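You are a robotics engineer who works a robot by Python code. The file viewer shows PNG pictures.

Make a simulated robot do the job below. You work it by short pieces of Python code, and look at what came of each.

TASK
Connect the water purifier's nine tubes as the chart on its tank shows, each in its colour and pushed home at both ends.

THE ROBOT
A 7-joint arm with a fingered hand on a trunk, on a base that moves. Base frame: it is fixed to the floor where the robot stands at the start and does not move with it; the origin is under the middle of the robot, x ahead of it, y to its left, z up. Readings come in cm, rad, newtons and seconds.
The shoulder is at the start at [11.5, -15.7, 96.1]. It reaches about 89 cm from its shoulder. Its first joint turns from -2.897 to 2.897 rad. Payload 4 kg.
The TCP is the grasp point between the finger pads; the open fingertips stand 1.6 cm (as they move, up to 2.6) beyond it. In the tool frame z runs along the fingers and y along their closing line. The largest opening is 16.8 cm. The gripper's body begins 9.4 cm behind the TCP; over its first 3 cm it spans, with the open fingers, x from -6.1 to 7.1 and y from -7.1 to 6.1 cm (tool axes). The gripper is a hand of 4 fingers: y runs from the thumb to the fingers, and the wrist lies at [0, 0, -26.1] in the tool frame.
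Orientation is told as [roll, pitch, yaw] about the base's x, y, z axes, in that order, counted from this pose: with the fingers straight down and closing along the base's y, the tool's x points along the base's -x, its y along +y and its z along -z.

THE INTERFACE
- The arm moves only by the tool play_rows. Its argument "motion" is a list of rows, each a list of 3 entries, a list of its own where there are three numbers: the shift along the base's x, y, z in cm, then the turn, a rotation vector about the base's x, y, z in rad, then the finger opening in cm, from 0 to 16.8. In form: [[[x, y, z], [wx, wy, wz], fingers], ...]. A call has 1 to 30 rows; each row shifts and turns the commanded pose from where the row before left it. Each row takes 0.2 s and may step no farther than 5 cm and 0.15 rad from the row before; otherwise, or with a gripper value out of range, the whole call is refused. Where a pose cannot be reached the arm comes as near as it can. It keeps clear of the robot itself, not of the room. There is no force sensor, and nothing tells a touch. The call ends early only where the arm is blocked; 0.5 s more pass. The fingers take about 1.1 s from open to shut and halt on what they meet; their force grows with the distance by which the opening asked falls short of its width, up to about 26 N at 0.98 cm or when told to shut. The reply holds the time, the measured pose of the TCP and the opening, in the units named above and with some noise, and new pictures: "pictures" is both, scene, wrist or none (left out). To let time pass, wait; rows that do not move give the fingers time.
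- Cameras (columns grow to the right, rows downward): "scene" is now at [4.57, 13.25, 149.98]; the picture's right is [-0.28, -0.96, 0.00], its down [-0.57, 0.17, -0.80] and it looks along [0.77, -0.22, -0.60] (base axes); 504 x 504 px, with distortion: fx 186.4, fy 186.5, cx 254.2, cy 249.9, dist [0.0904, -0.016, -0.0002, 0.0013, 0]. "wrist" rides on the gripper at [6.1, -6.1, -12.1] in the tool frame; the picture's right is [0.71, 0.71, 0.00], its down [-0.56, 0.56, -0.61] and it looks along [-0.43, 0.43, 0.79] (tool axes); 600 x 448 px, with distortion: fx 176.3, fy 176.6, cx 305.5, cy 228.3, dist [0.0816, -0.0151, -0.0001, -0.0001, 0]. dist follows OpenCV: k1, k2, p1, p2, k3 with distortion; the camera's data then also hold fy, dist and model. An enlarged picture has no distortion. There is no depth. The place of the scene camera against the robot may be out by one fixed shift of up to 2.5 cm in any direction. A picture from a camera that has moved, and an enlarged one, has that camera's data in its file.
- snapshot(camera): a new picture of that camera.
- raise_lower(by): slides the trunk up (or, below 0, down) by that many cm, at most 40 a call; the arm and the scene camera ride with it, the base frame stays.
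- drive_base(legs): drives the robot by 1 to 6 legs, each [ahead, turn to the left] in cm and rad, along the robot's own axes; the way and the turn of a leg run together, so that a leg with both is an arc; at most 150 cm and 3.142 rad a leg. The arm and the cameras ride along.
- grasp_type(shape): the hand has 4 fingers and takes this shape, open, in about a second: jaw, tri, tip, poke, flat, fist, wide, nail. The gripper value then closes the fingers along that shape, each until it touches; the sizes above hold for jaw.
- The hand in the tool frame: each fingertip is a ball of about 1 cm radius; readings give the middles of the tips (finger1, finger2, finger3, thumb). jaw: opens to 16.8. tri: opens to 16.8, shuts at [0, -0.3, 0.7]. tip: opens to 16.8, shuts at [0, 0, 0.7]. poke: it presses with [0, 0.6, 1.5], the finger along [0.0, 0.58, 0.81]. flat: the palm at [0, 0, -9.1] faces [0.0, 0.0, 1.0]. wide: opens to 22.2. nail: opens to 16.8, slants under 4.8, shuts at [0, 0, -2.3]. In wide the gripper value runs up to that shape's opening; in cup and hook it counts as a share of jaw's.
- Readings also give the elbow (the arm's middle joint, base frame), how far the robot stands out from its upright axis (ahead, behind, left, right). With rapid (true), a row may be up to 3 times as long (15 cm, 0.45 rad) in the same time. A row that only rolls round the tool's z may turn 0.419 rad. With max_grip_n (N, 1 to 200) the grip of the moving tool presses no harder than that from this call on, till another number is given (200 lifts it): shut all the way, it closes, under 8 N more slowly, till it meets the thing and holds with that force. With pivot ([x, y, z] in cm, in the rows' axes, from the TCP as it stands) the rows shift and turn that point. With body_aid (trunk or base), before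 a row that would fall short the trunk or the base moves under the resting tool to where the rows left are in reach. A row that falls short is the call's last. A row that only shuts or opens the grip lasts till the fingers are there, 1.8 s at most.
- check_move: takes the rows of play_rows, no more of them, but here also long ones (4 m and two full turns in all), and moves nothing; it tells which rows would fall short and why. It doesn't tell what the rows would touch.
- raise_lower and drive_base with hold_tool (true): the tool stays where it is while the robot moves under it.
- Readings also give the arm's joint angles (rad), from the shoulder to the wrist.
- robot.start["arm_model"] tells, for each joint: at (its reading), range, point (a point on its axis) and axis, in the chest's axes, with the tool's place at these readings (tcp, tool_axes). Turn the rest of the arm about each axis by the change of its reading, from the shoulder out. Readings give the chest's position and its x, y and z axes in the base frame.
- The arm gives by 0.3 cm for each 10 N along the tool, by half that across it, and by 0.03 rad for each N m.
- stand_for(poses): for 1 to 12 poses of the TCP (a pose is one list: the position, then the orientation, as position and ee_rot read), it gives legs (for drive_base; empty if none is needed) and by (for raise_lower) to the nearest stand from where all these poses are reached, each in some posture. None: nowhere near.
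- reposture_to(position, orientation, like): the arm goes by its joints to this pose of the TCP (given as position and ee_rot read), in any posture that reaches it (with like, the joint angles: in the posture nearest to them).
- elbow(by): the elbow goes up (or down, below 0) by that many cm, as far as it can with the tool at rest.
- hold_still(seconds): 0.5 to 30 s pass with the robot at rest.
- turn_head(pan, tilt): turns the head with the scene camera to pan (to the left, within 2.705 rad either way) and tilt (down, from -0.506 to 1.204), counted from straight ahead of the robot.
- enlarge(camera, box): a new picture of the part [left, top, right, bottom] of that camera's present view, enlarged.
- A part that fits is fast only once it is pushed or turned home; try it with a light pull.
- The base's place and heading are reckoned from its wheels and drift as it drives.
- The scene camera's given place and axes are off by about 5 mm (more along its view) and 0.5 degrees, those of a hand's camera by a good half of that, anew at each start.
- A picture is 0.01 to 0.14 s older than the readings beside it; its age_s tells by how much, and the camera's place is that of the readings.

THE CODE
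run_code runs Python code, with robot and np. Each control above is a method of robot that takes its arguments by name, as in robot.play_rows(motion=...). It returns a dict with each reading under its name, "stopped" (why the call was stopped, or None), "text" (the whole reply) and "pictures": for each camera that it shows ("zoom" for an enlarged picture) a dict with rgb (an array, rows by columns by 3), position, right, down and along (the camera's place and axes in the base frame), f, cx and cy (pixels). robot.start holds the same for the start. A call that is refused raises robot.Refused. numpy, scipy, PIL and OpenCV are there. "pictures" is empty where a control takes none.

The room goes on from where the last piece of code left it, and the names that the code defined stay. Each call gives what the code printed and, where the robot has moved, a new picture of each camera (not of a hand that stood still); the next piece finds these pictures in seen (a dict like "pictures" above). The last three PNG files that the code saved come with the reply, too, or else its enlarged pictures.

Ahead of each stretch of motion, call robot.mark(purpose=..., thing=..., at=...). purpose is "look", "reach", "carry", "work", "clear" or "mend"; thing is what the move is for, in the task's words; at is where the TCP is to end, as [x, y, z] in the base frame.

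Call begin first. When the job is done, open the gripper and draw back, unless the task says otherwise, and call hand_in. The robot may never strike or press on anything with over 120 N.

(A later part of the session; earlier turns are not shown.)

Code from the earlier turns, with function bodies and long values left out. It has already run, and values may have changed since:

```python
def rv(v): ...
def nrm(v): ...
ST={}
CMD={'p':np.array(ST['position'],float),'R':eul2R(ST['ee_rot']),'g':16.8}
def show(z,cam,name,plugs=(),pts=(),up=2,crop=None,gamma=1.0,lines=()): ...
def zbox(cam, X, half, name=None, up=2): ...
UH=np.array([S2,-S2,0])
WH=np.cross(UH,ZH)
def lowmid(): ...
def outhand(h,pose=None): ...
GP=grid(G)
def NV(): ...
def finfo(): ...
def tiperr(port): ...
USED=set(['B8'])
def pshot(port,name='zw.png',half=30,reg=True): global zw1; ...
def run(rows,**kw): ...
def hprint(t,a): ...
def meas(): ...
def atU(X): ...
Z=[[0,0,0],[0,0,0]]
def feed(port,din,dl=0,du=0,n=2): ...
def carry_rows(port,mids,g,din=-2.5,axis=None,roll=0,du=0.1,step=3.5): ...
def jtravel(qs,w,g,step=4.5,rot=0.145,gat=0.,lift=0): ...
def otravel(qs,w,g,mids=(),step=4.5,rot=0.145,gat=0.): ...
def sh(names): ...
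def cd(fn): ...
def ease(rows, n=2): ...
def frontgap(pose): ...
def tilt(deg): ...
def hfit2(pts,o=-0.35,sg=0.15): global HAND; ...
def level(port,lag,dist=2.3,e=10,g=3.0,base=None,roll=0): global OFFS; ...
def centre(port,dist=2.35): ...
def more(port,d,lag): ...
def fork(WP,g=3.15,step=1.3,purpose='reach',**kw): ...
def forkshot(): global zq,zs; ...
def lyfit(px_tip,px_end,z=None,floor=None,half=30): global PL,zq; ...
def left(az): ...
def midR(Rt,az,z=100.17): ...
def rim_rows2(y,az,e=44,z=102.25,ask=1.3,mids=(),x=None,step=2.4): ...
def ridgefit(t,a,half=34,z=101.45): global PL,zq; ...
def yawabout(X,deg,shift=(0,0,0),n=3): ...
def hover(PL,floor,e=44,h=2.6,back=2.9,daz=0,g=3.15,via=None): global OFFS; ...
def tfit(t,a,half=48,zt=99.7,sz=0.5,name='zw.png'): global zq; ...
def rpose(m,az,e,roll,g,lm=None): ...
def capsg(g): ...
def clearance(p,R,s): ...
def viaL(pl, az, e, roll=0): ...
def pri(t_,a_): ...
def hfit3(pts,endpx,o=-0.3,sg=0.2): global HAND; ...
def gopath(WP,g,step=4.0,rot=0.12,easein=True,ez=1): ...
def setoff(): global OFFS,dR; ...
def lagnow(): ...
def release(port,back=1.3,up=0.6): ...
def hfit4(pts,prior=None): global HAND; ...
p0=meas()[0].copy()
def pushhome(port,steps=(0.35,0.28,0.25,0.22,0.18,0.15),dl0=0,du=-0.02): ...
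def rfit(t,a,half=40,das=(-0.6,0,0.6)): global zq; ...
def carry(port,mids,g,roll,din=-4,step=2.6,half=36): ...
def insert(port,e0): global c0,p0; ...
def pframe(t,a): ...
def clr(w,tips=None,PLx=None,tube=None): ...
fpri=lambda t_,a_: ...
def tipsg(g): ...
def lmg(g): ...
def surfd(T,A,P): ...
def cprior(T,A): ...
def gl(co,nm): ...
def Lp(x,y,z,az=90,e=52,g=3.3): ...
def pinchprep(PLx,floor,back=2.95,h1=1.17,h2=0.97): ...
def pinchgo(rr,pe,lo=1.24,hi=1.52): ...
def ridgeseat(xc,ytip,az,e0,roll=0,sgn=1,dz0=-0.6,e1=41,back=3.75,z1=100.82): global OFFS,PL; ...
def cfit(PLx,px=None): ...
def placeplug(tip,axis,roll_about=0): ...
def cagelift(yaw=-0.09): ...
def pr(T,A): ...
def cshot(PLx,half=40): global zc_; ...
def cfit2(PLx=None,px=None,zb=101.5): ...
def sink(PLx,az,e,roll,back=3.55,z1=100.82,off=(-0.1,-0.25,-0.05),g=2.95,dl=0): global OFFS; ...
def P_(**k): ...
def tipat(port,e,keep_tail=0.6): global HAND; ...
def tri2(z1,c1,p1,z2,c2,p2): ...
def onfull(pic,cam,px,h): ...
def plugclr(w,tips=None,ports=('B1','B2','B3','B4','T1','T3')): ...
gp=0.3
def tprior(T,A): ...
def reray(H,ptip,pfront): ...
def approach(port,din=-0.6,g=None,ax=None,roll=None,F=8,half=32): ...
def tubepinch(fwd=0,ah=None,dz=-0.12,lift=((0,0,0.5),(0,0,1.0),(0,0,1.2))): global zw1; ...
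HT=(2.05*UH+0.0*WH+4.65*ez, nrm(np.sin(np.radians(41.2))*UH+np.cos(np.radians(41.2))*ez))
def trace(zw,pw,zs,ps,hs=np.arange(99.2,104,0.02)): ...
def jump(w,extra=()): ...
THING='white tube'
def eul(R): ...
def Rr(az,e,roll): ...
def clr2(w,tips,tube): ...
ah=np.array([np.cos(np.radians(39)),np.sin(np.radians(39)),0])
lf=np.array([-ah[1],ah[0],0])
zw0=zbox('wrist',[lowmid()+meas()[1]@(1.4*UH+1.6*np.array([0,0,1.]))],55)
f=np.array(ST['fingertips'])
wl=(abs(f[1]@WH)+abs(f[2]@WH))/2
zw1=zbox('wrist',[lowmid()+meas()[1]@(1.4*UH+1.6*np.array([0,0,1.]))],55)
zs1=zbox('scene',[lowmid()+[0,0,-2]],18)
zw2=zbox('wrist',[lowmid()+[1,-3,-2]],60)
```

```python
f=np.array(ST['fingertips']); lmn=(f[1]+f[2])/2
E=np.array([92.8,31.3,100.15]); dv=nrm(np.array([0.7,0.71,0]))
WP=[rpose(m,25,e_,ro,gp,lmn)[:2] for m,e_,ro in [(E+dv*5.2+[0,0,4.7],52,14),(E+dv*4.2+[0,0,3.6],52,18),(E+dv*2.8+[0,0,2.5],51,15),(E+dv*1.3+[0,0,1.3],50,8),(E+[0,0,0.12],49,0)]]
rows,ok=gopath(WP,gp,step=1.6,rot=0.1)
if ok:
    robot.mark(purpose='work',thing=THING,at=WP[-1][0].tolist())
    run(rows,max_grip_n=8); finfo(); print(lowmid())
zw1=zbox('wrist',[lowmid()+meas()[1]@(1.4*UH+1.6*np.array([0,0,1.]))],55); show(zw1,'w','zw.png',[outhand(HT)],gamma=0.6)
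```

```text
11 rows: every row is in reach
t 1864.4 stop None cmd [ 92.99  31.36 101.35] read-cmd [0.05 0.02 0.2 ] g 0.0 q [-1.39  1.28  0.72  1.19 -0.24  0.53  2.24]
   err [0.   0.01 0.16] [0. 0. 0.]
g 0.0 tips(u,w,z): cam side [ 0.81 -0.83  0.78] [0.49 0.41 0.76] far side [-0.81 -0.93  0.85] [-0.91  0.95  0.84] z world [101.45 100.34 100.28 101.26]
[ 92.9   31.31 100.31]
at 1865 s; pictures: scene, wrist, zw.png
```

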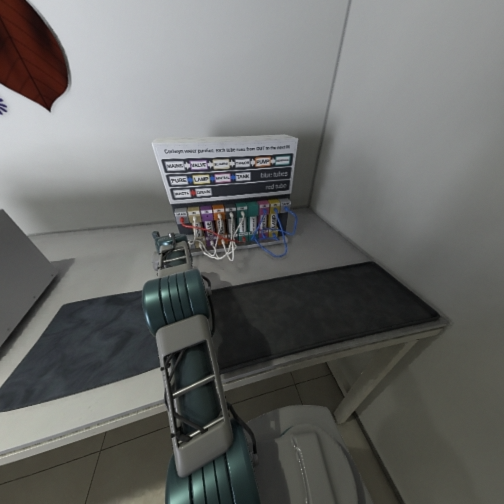

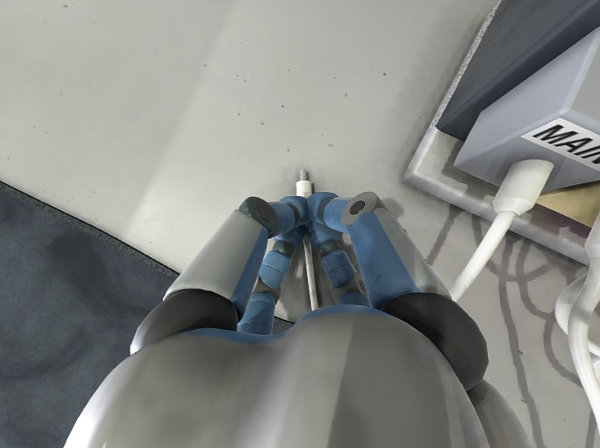

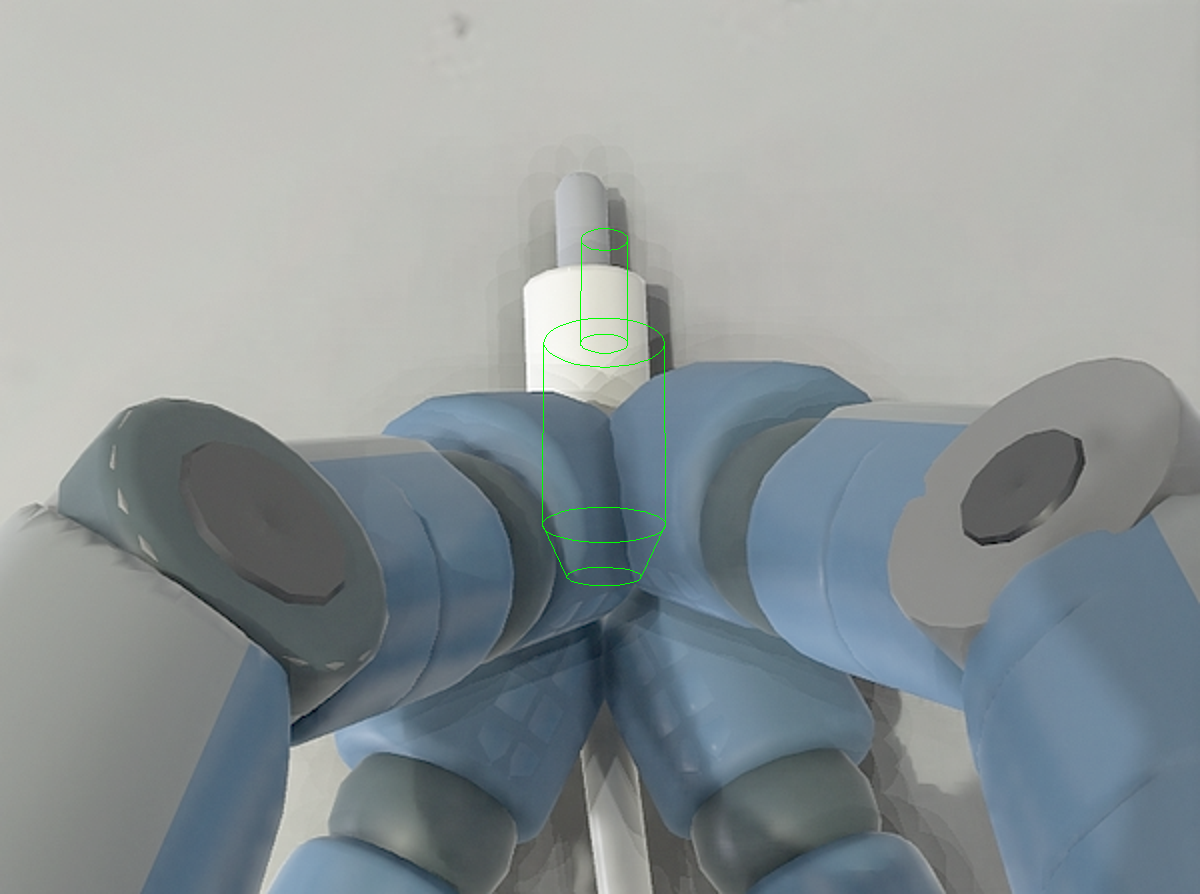

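```python
ah=np.array([np.cos(np.radians(27)),np.sin(np.radians(27)),0]); lf=np.array([-ah[1],ah[0],0])
robot.mark(purpose='reach',thing=THING,at=(CMD['p']+ah*0.75).tolist())
run([[[0,0,0.03],[0,0,0.02],2.1],[(ah*0.4+lf*0.06).tolist(),[0,0,0.02],2.1],[(ah*0.38+lf*0.06).tolist(),[0,0,0],2.1]],max_grip_n=8); finfo(); print(lowmid())
zw1=zbox('wrist',[lowmid()+meas()[1]@(1.4*UH+1.6*np.array([0,0,1.]))],42); show(zw1,'w','zw.png',[outhand(HT)],gamma=0.6)
```

```text
t 1865.7 stop None cmd [ 93.63  31.82 101.38] read-cmd [ 0.04 -0.07  0.15] g 2.09 q [-1.35  1.25  0.73  1.16 -0.28  0.54  2.22]
   err [-0.   -0.03  0.05] [-0.  0.  0.]
g 2.09 tips(u,w,z): cam side [ 1.38 -1.39  0.64] [1.44 1.39 0.75] far side [-1.44 -1.34  0.56] [-1.43  1.4   0.61] z world [101.85 100.06 100.03 101.8 ]
[ 92.99  31.49 100.04]
at 1866 s; pictures: scene, wrist, zw.png
```

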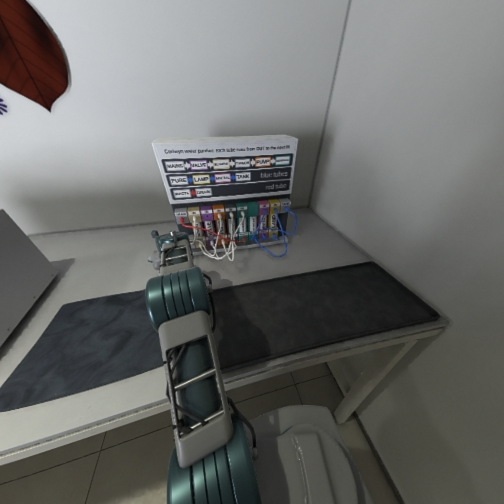

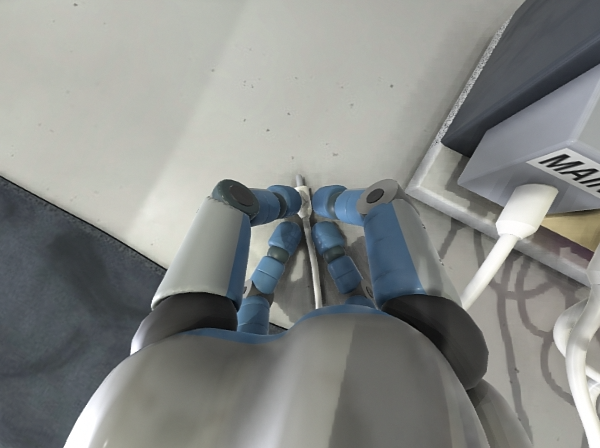

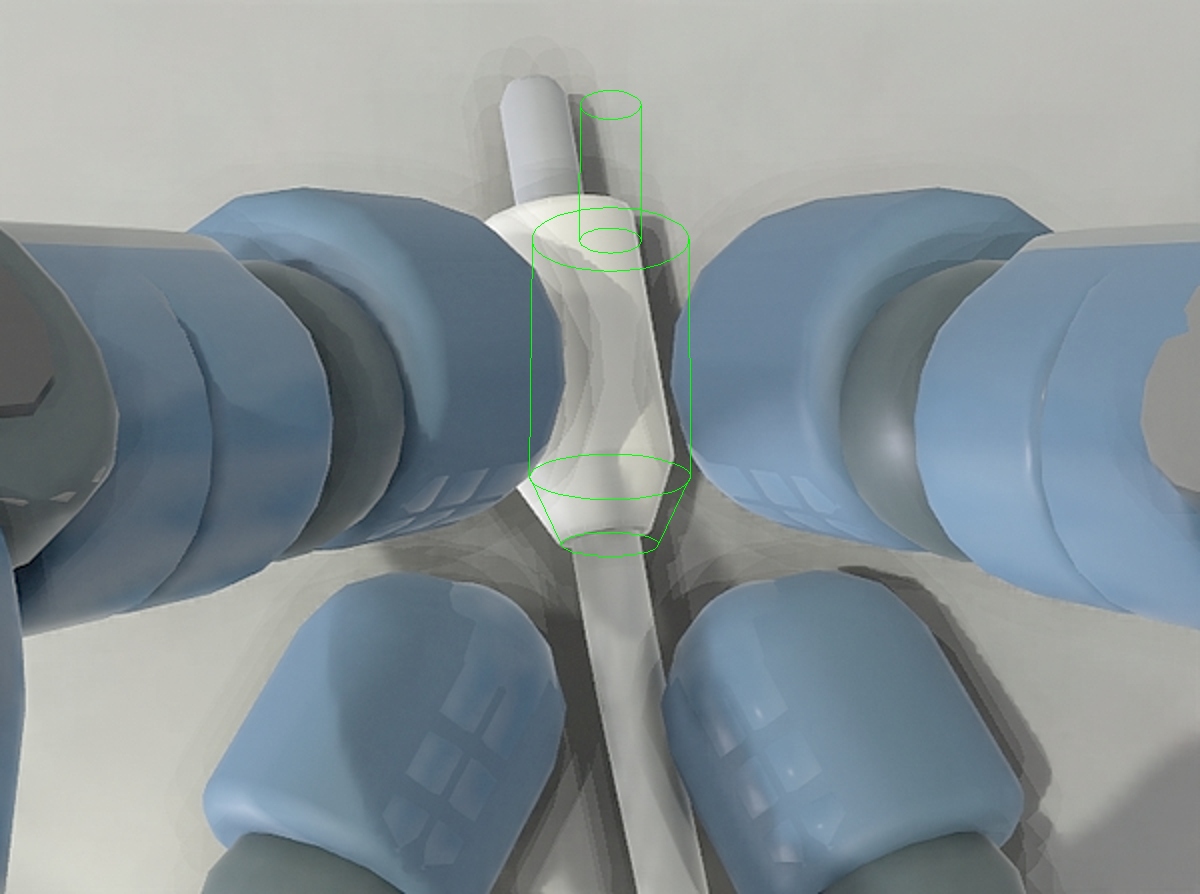

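```python
m=lowmid()+ah*1.3; Rz=rv(np.array([0,0,np.radians(8)])); p_=CMD['p']; d=(m+Rz@(p_-m))-p_; ah=Rz@ah
robot.mark(purpose='reach',thing=THING,at=CMD['p'].tolist())
run([[(d+ah*0.1).tolist(),[0,0,np.radians(8)],2.1],[(ah*0.17+[0,0,-0.08]).tolist(),[0,0,0],2.1],[[0,0,-0.25],[0,0,0],gp],Z+[gp]],max_grip_n=8,quiet=True); finfo(); print(lowmid())
f=np.array(ST['fingertips']); wl=(abs(f[1]@WH)+abs(f[2]@WH))/2
if wl>0.9:
    robot.mark(purpose='carry',thing=THING,at=(CMD['p']+[0,0,3]).tolist())
    run([[list(d),[0,0,0],gp] for d in ((0,0,0.5),(0,0,1.1),(0,0,1.4))],max_grip_n=8,quiet=True); finfo()
zw1=zbox('wrist',[lowmid()+meas()[1]@(1.4*UH+1.6*np.array([0,0,1.]))],42); show(zw1,'w','zw.png',[outhand(HT)],gamma=0.6)
```

```text
g 0.15 tips(u,w,z): cam side [ 0.87 -0.94  0.77] [0.75 0.74 0.85] far side [-1.06 -1.1   0.7 ] [-1.03  1.1   0.77] z world [101.37 100.16 100.12 101.23]
[ 93.67  31.65 100.13]
g 0.0 tips(u,w,z): cam side [ 0.78 -0.81  0.86] [0.59 0.58 0.93] far side [-1.06 -1.1   0.7 ] [-1.    0.96  0.75] z world [103.99 102.91 102.91 103.82]
at 1868 s; pictures: scene, wrist, zw.png
```

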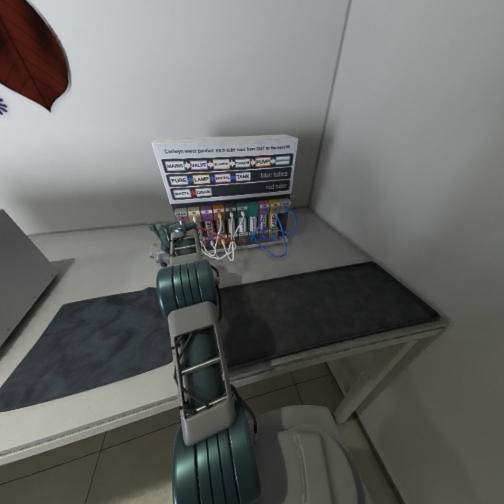

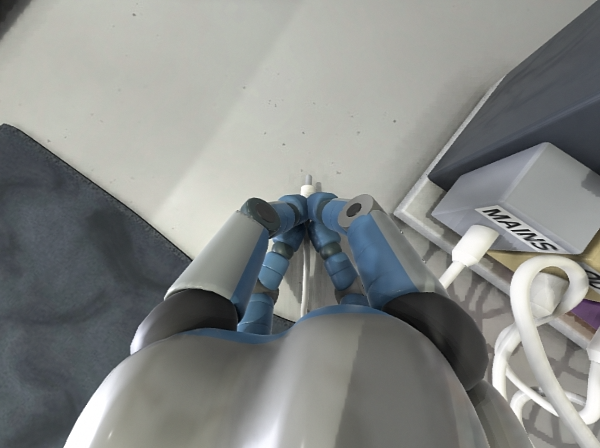

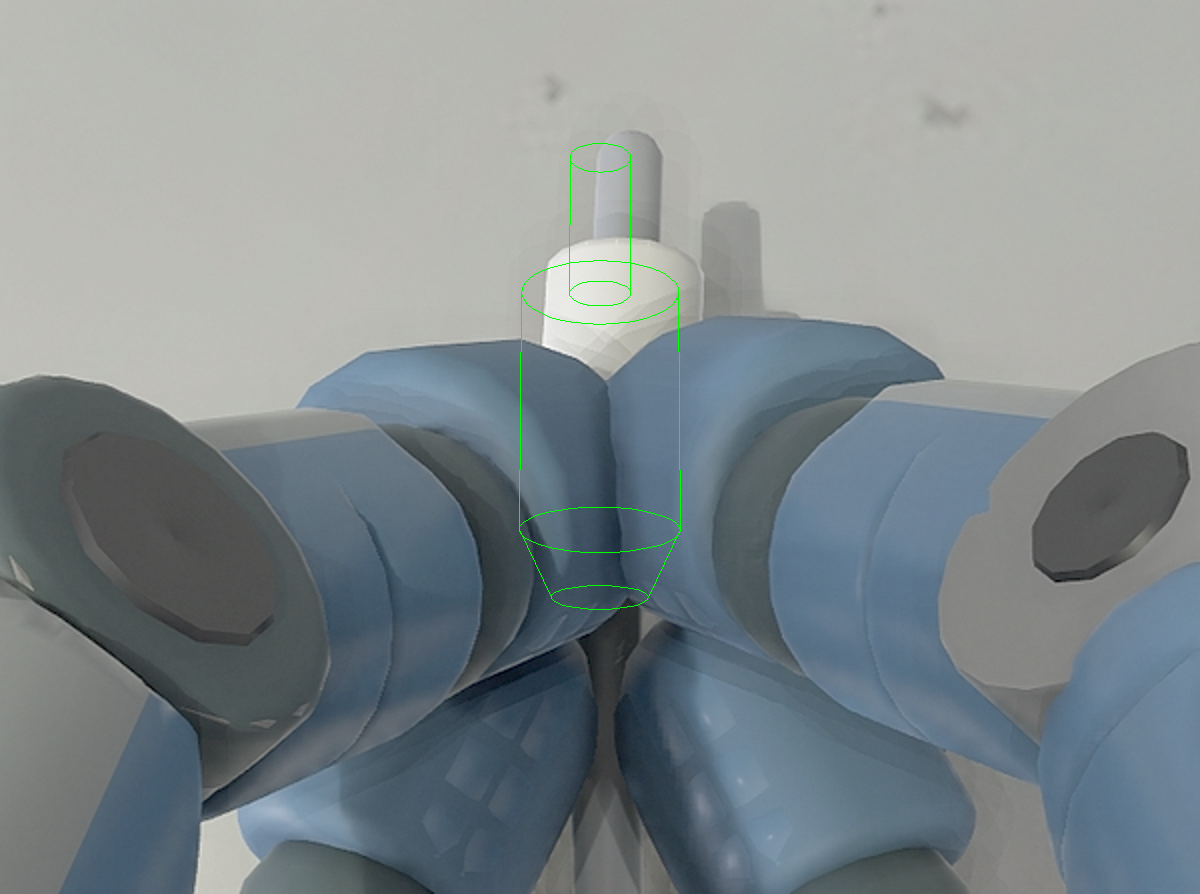

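```python
port='T2'; ROLL=8
T,F,Hh=reray(HT,(630,146),(624,269)); a=nrm(0.5*nrm(F-Hh)+0.5*nrm(T-F)); HAND=hprint(F+1.31*a,a)
mids=[((90,32,109.5),28,47),((84.5,28,117.0),18,45),((82,20,123.0),8,43),((85,13.5,123.5),2,42)]
rows,ok,w=carry_rows(port,mids,gp,din=-4,axis=tilt(1.5),roll=ROLL,step=2.8,du=0.2)
c=robot.check_move(motion=jump(w,[[(NV()*2).tolist(),[0,0,0],gp]]*3)); print(c['text'][:200])
if ok and 'every row' in c['text']:
    d,r_,_=rows[0]; rows=[[(np.array(d)*f).tolist(),(np.array(r_)*f).tolist(),gp] for f in (0.35,0.65)]+rows[1:]
    robot.mark(purpose='carry',thing=THING,at=w[0].tolist())
    run(ease(rows,1),max_grip_n=8); finfo()
    e=pshot(port,half=45)
zs1=zbox('scene',[np.array([90,12,112.])],45); show(zs1,'s','zs.png',gamma=0.7)
```

```text
back 5.18 left -0.07 up 0.17 tip uwz [ 2.24 -0.28  4.74] theta 41.0 lat -3.1
15 rows: every row is in reach
every row is in reach
fingertips at the last pose, as now bent (base frame): [[98.1, 10.8, 120.5], [96.8, 10.7, 119.1], [96.8, 12.7, 119.6], [98.0, 12.2, 120.6]]
t 1872.2 stop None cmd [ 90.91  11.76 120.5 ] read-cmd [ 0.12 -0.07 -0.04] g 0.0 q [-1.19  1.48  0.25  1.37 -0.44  0.62  2.57]
   err [ 0.13 -0.07 -0.03] [0. 0. 0.]
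g 0.0 tips(u,w,z): cam side [ 0.78 -0.81  0.86] [0.59 0.58 0.93] far side [-1.06 -1.1   0.7 ] [-1.03  1.03  0.68] z world [120.38 119.02 119.46 120.45]
reg ['T2'] [-0.01 -0.02 -0.01] sd [0.06 0.02 0.08] rms 0.13
tip-port [-3.78 -0.05  0.02]
at 1872 s; pictures: scene, wrist, zw.png, zs.png
```

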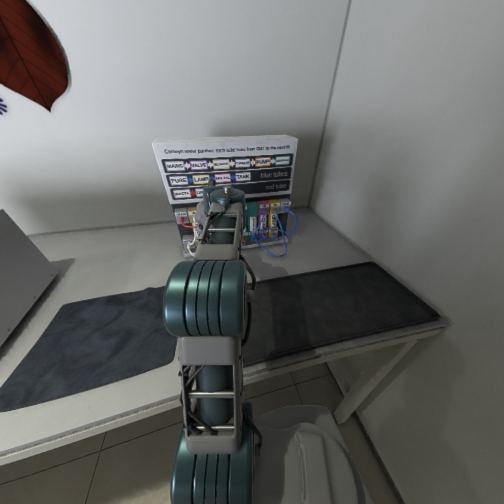

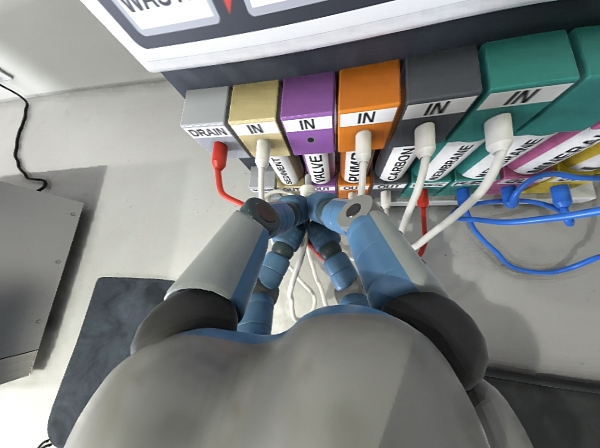

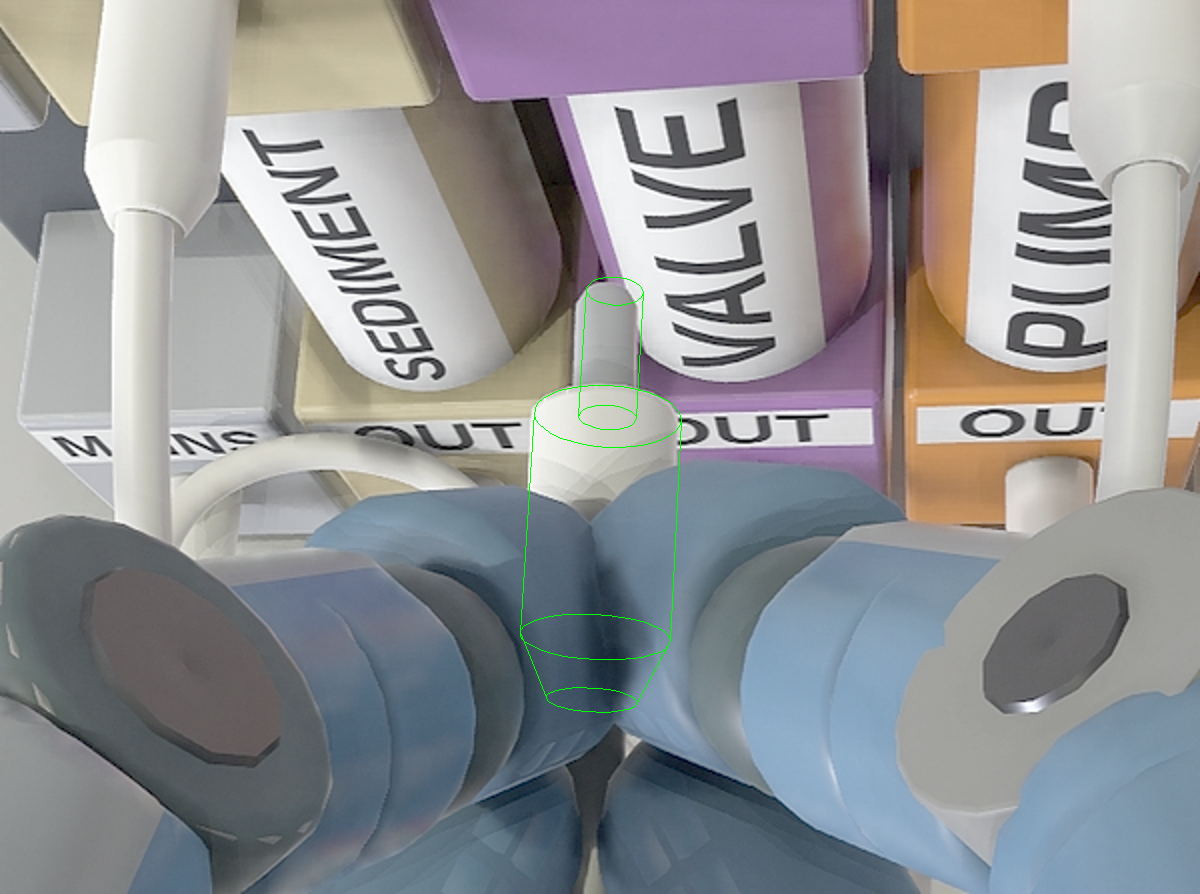

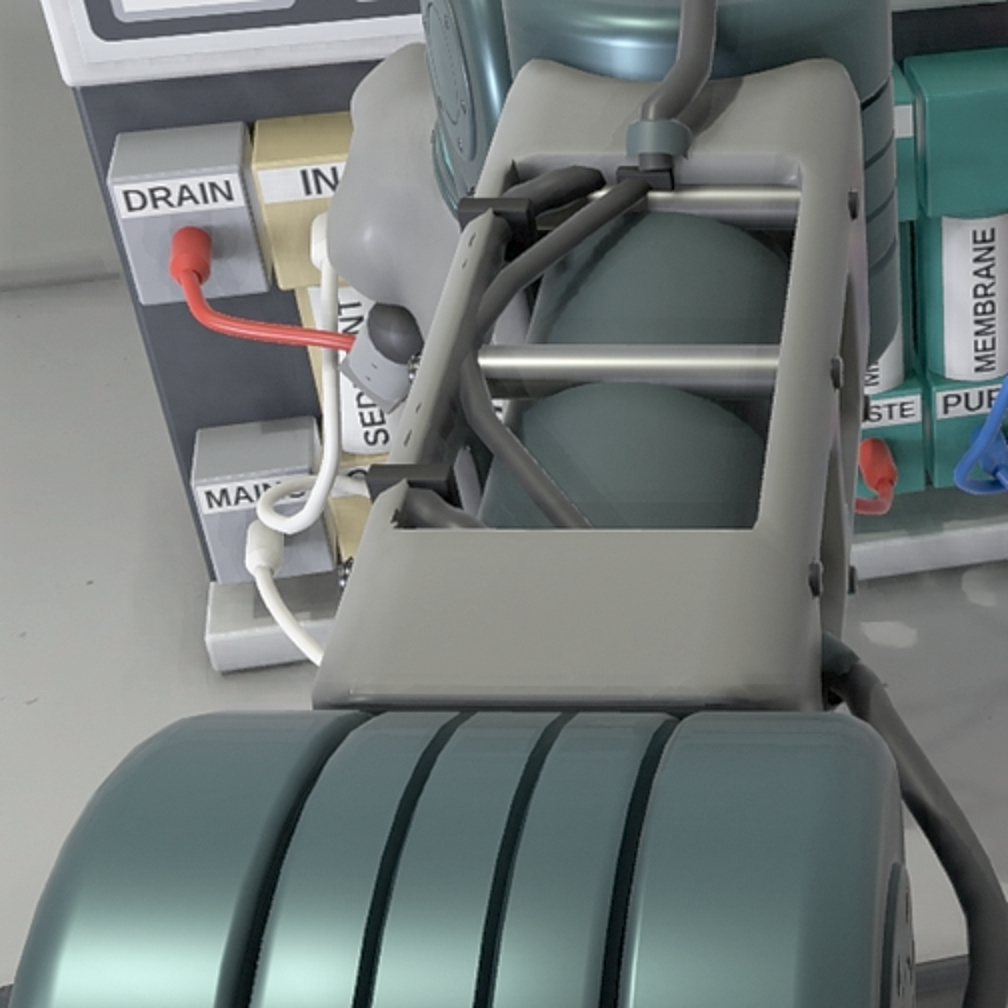

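```python
T,F,Hh=reray(HAND,(609,294),(604,415)); a=nrm(0.5*nrm(F-Hh)+0.5*nrm(T-F)); HAND=hprint(F+1.31*a,a)
setoff(); e=approach(port,-0.7,ax=tilt(1))
```

```text
back 5.24 left -0.05 up 0.14 tip uwz [ 2.26 -0.23  4.76] theta 40.6 lat -2.4
10 rows: every row is in reach
t 1873.9 stop None cmd [ 93.98  11.74 120.51] read-cmd [ 0.15 -0.07  0.14] g 0.0 q [-1.11  1.35  0.31  1.3  -0.37  0.63  2.56]
   err [ 0.06 -0.07  0.06] [ 0. -0.  0.]
g 0.0 tips(u,w,z): cam side [ 0.78 -0.81  0.86] [0.59 0.58 0.93] far side [-1.06 -1.1   0.7 ] [-1.03  1.03  0.68] z world [120.5  119.13 119.54 120.55]
reg ['T2'] [0.1  0.06 0.06] sd [0.07 0.02 0.11] rms 0.59
tip-port [-0.65  0.08  0.22]
at 1874 s; pictures: scene, wrist, zw.png
```

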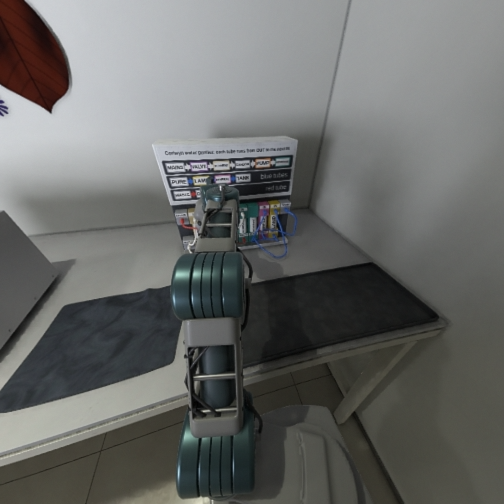

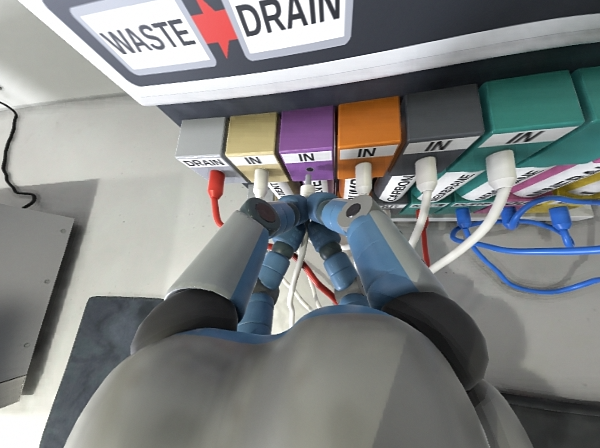

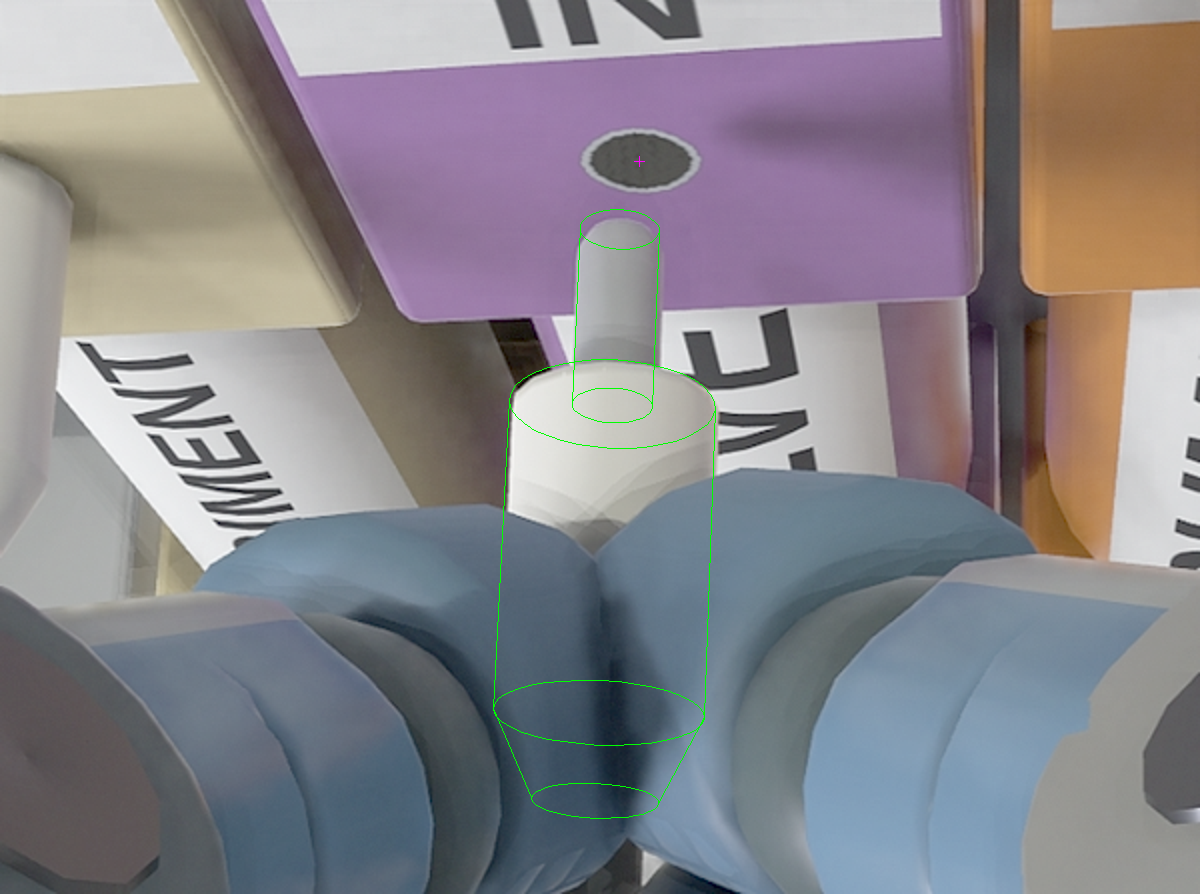

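```python
T,F,Hh=reray(HAND,(621,234),(613,406)); a=nrm(0.5*nrm(F-Hh)+0.5*nrm(T-F)); HAND=hprint(F+1.31*a,a)
e0=tiperr(port); print(e0)
ok=insert(port,e0); print(ok); finfo()
if ok: pshot(port,half=28,reg=False)
```

```text
back 5.24 left -0.05 up 0.12 tip uwz [ 2.25 -0.24  4.76] theta 40.3 lat -2.5
[-0.65  0.07  0.21]
reg: no holes
tip [-0.17 -0.06 -0.08] lag [ 0.09 -0.06  0.04] g 0.0
   cmd 0.55 adv 0.48
reg: no holes
tip [ 0.24 -0.01  0.03] lag [ 0.09 -0.04  0.13] g 0.0
   cmd 0.95 adv 0.89
reg: no holes
tip [0.59 0.17 0.05] lag [0.04 0.13 0.19] g 0.0
   cmd 1.37 adv 1.25
True
g 0.0 tips(u,w,z): cam side [ 0.78 -0.81  0.86] [0.59 0.58 0.93] far side [-1.06 -1.1   0.7 ] [-1.    1.    0.68] z world [120.4  119.04 119.46 120.45]
tip-port [0.59 0.17 0.05]
at 1876 s; pictures: scene, wrist, zw.png
```

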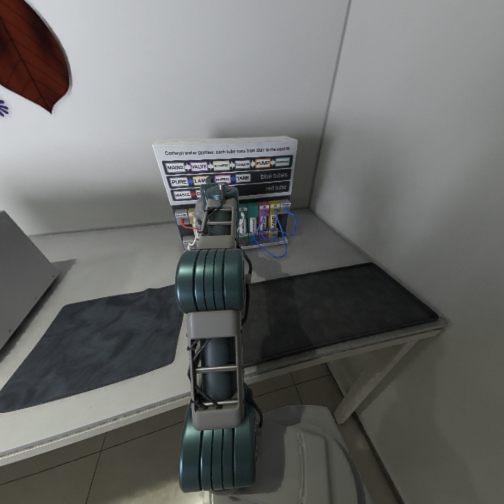

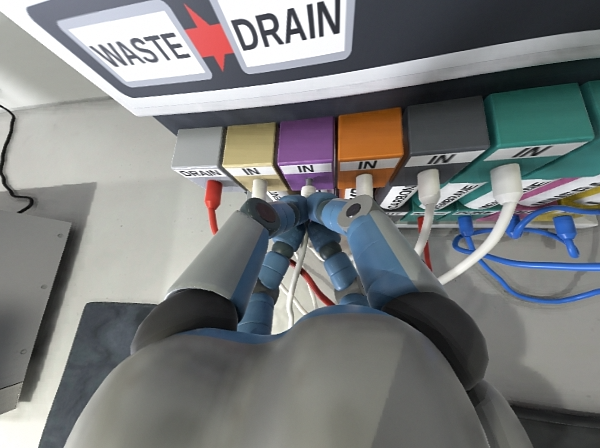

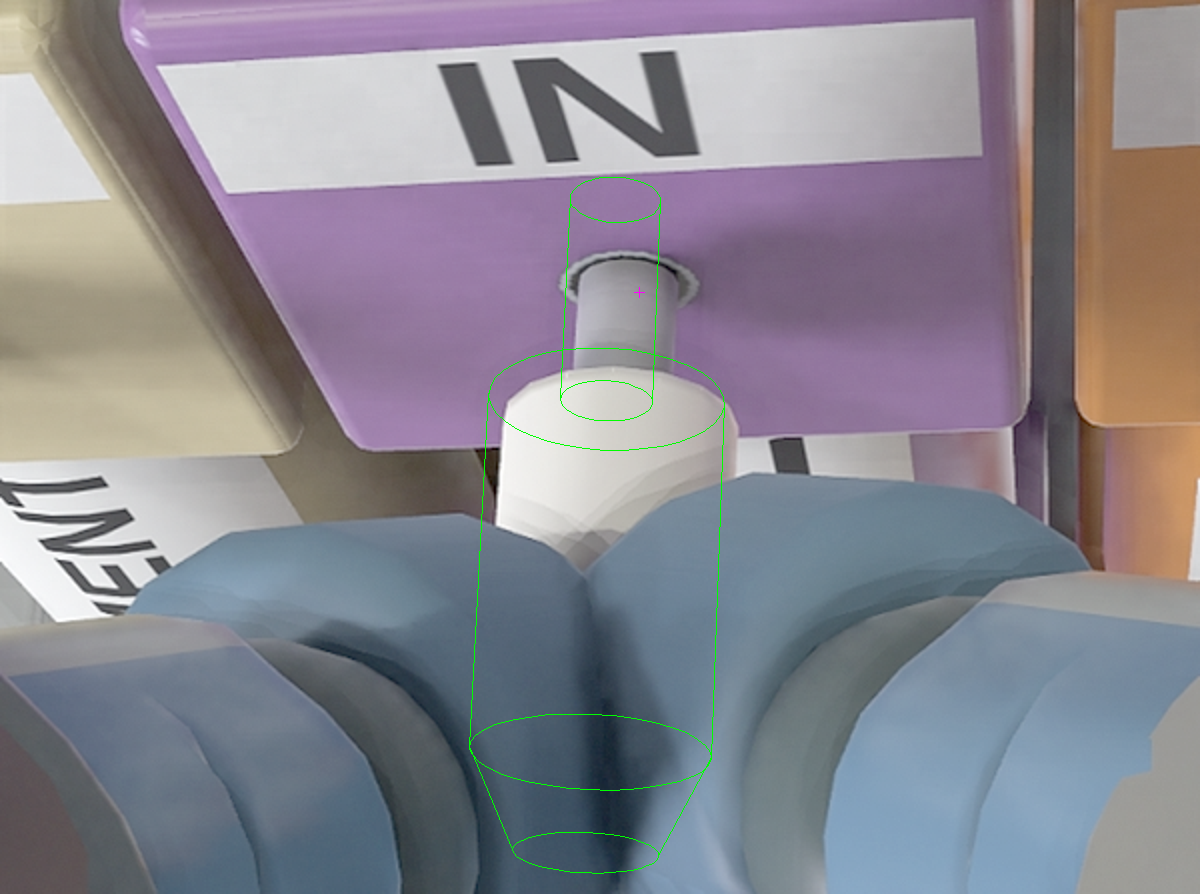

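```python
prev=(meas()[0]-p0)@NV(); click=False
for i,d in enumerate((0.3,0.28,0.25,0.22,0.2,0.18,0.17,0.15)):
    e_=feed(port,d,-0.08 if i==0 else -0.02,-0.03,n=1); f=np.array(ST['fingertips']); wl=(abs(f[1]@WH)+abs(f[2]@WH))/2; adv=(meas()[0]-p0)@NV(); print('   wl %.2f lag %.2f'%(wl,lagnow()))
    if adv-prev>d+0.12 and e_[0]>1.45: click=True; break
    if wl<0.84 or lagnow()>0.85: break
    prev=adv
print(click); finfo(); pshot(port,half=28,reg=False)
```

```text
reg: no holes
tip [ 0.96  0.05 -0.04] lag [0.1  0.1  0.13] g 0.0
   cmd 1.67 adv 1.61
   wl 1.02 lag 0.06
reg: no holes
tip [ 0.95 -0.02 -0.03] lag [-0.18  0.05  0.17] g 0.0
   cmd 1.95 adv 1.61
   wl 1.02 lag 0.35
reg: no holes
tip [ 1.13  0.05 -0.02] lag [-0.26  0.14  0.21] g 0.0
   cmd 2.20 adv 1.78
   wl 1.02 lag 0.42
reg: no holes
tip [ 1.29  0.02 -0.02] lag [-0.31  0.13  0.26] g 0.0
   cmd 2.42 adv 1.95
   wl 1.02 lag 0.48
reg: no holes
tip [ 1.61 -0.06 -0.11] lag [-0.19  0.08  0.19] g 0.0
   cmd 2.62 adv 2.27
   wl 1.02 lag 0.35
True
g 0.0 tips(u,w,z): cam side [ 0.78 -0.81  0.86] [0.59 0.58 0.93] far side [-0.96 -1.03  0.73] [-1.    1.    0.68] z world [120.25 118.97 119.32 120.31]
tip-port [ 1.61 -0.06 -0.11]
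at 1879 s; pictures: scene, wrist, zw.png
```

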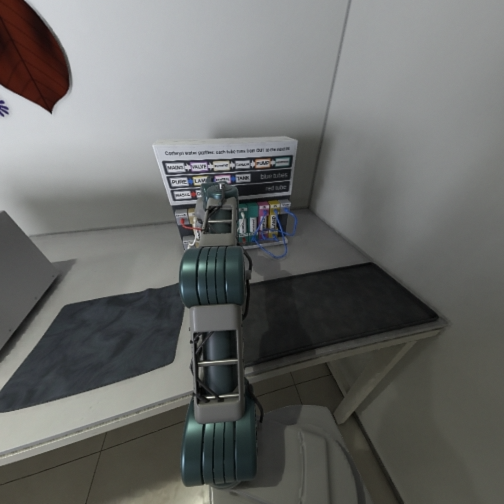

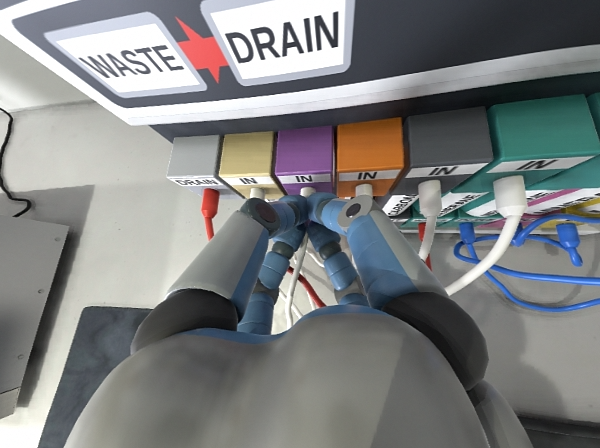

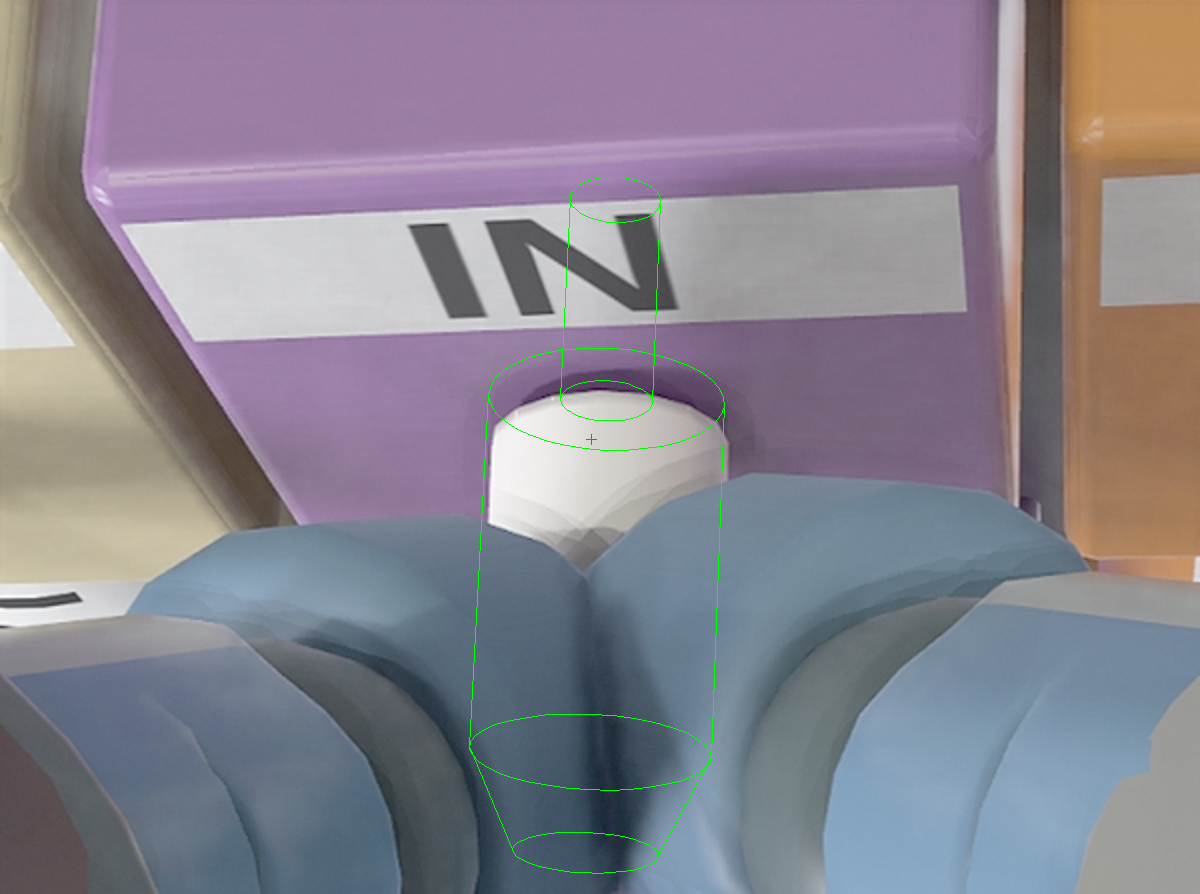

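```python
for d in (0.2,0.15,0.12):
    e_=feed(port,d,0,0,n=1); print('   lag %.2f'%lagnow())
    if lagnow()>0.68: break
finfo(); pshot(port,half=28,reg=False)
```

```text
reg: no holes
tip [ 1.74  0.04 -0.15] lag [-0.26  0.16  0.16] g 0.0
   cmd 2.82 adv 2.40
   lag 0.43
reg: no holes
tip [ 1.77  0.05 -0.14] lag [-0.37  0.17  0.16] g 0.0
   cmd 2.97 adv 2.44
   lag 0.54
reg: no holes
tip [1.76 0.11 0.  ] lag [-0.5   0.24  0.31] g 0.0
   cmd 3.09 adv 2.43
   lag 0.67
g 0.0 tips(u,w,z): cam side [ 0.78 -0.81  0.86] [0.59 0.58 0.93] far side [-0.96 -1.03  0.73] [-1.    1.    0.68] z world [120.37 119.08 119.44 120.43]
tip-port [1.76 0.11 0.  ]
at 1881 s; pictures: scene, wrist, zw.png
```

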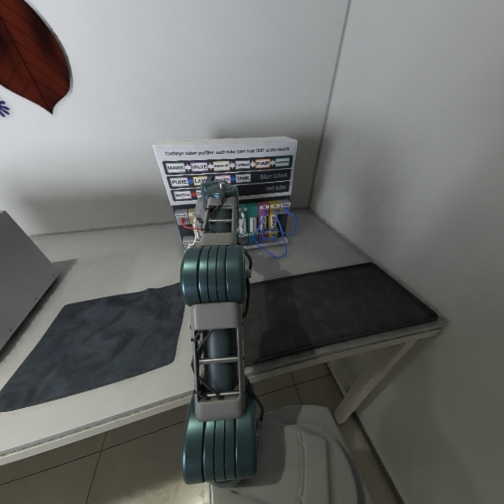

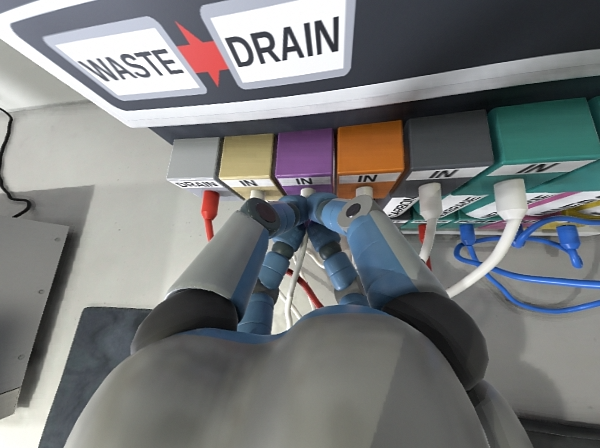

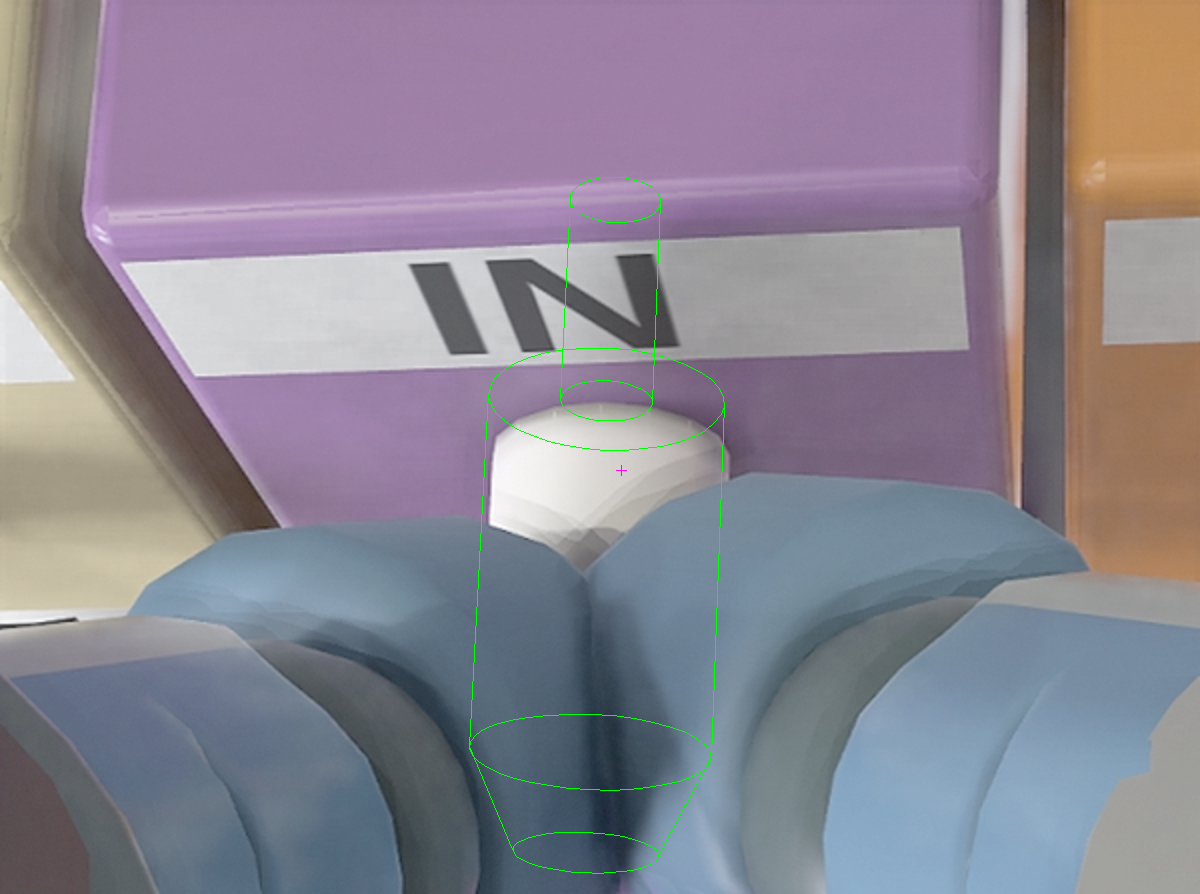

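```python
lg=lagnow(); USED.add(port)
robot.mark(purpose='clear',thing=THING,at=(CMD['p']+[-5,0,5]).tolist())
rows=[[(-NV()*(lg-0.15)+[0,0,0.1]).tolist(),[0,0,0],gp],[(-NV()*0.1+[0,0,0.2]).tolist(),[0,0,0],2.4],[(-NV()*0.6+[0,0,0.9]).tolist(),[0,0,0],2.4],[(-NV()*1.4+[0,0,1.8]).tolist(),[0,0,0],2.4],[(-NV()*2.2+[0,0,1.2]).tolist(),[0,0,0],2.4]]
run(rows,max_grip_n=8); finfo()
zw1=zbox('wrist',[GP['T0']-NV(),GP['T3']-NV()],22); show(zw1,'w','zw.png',gamma=0.7)
zw2=zbox('wrist',[GP['T3']-NV(),GP['T5']-NV()],25); show(zw2,'w','zw2.png',gamma=0.7)
```

```text
t 1882.1 stop None cmd [ 92.25  11.6  124.34] read-cmd [ 0.04 -0.2   0.14] g 2.25 q [-1.06  1.32  0.23  1.28 -0.42  0.72  2.61]
   err [ 0.13 -0.11  0.  ] [ 0. -0.  0.]
g 2.25 tips(u,w,z): cam side [ 1.58 -1.49  0.72] [1.62 1.63 0.72] far side [-1.56 -1.57  0.69] [-1.51  1.48  0.67] z world [124.85 122.45 123.03 125.43]
at 1882 s; pictures: scene, wrist, zw.png, zw2.png
```

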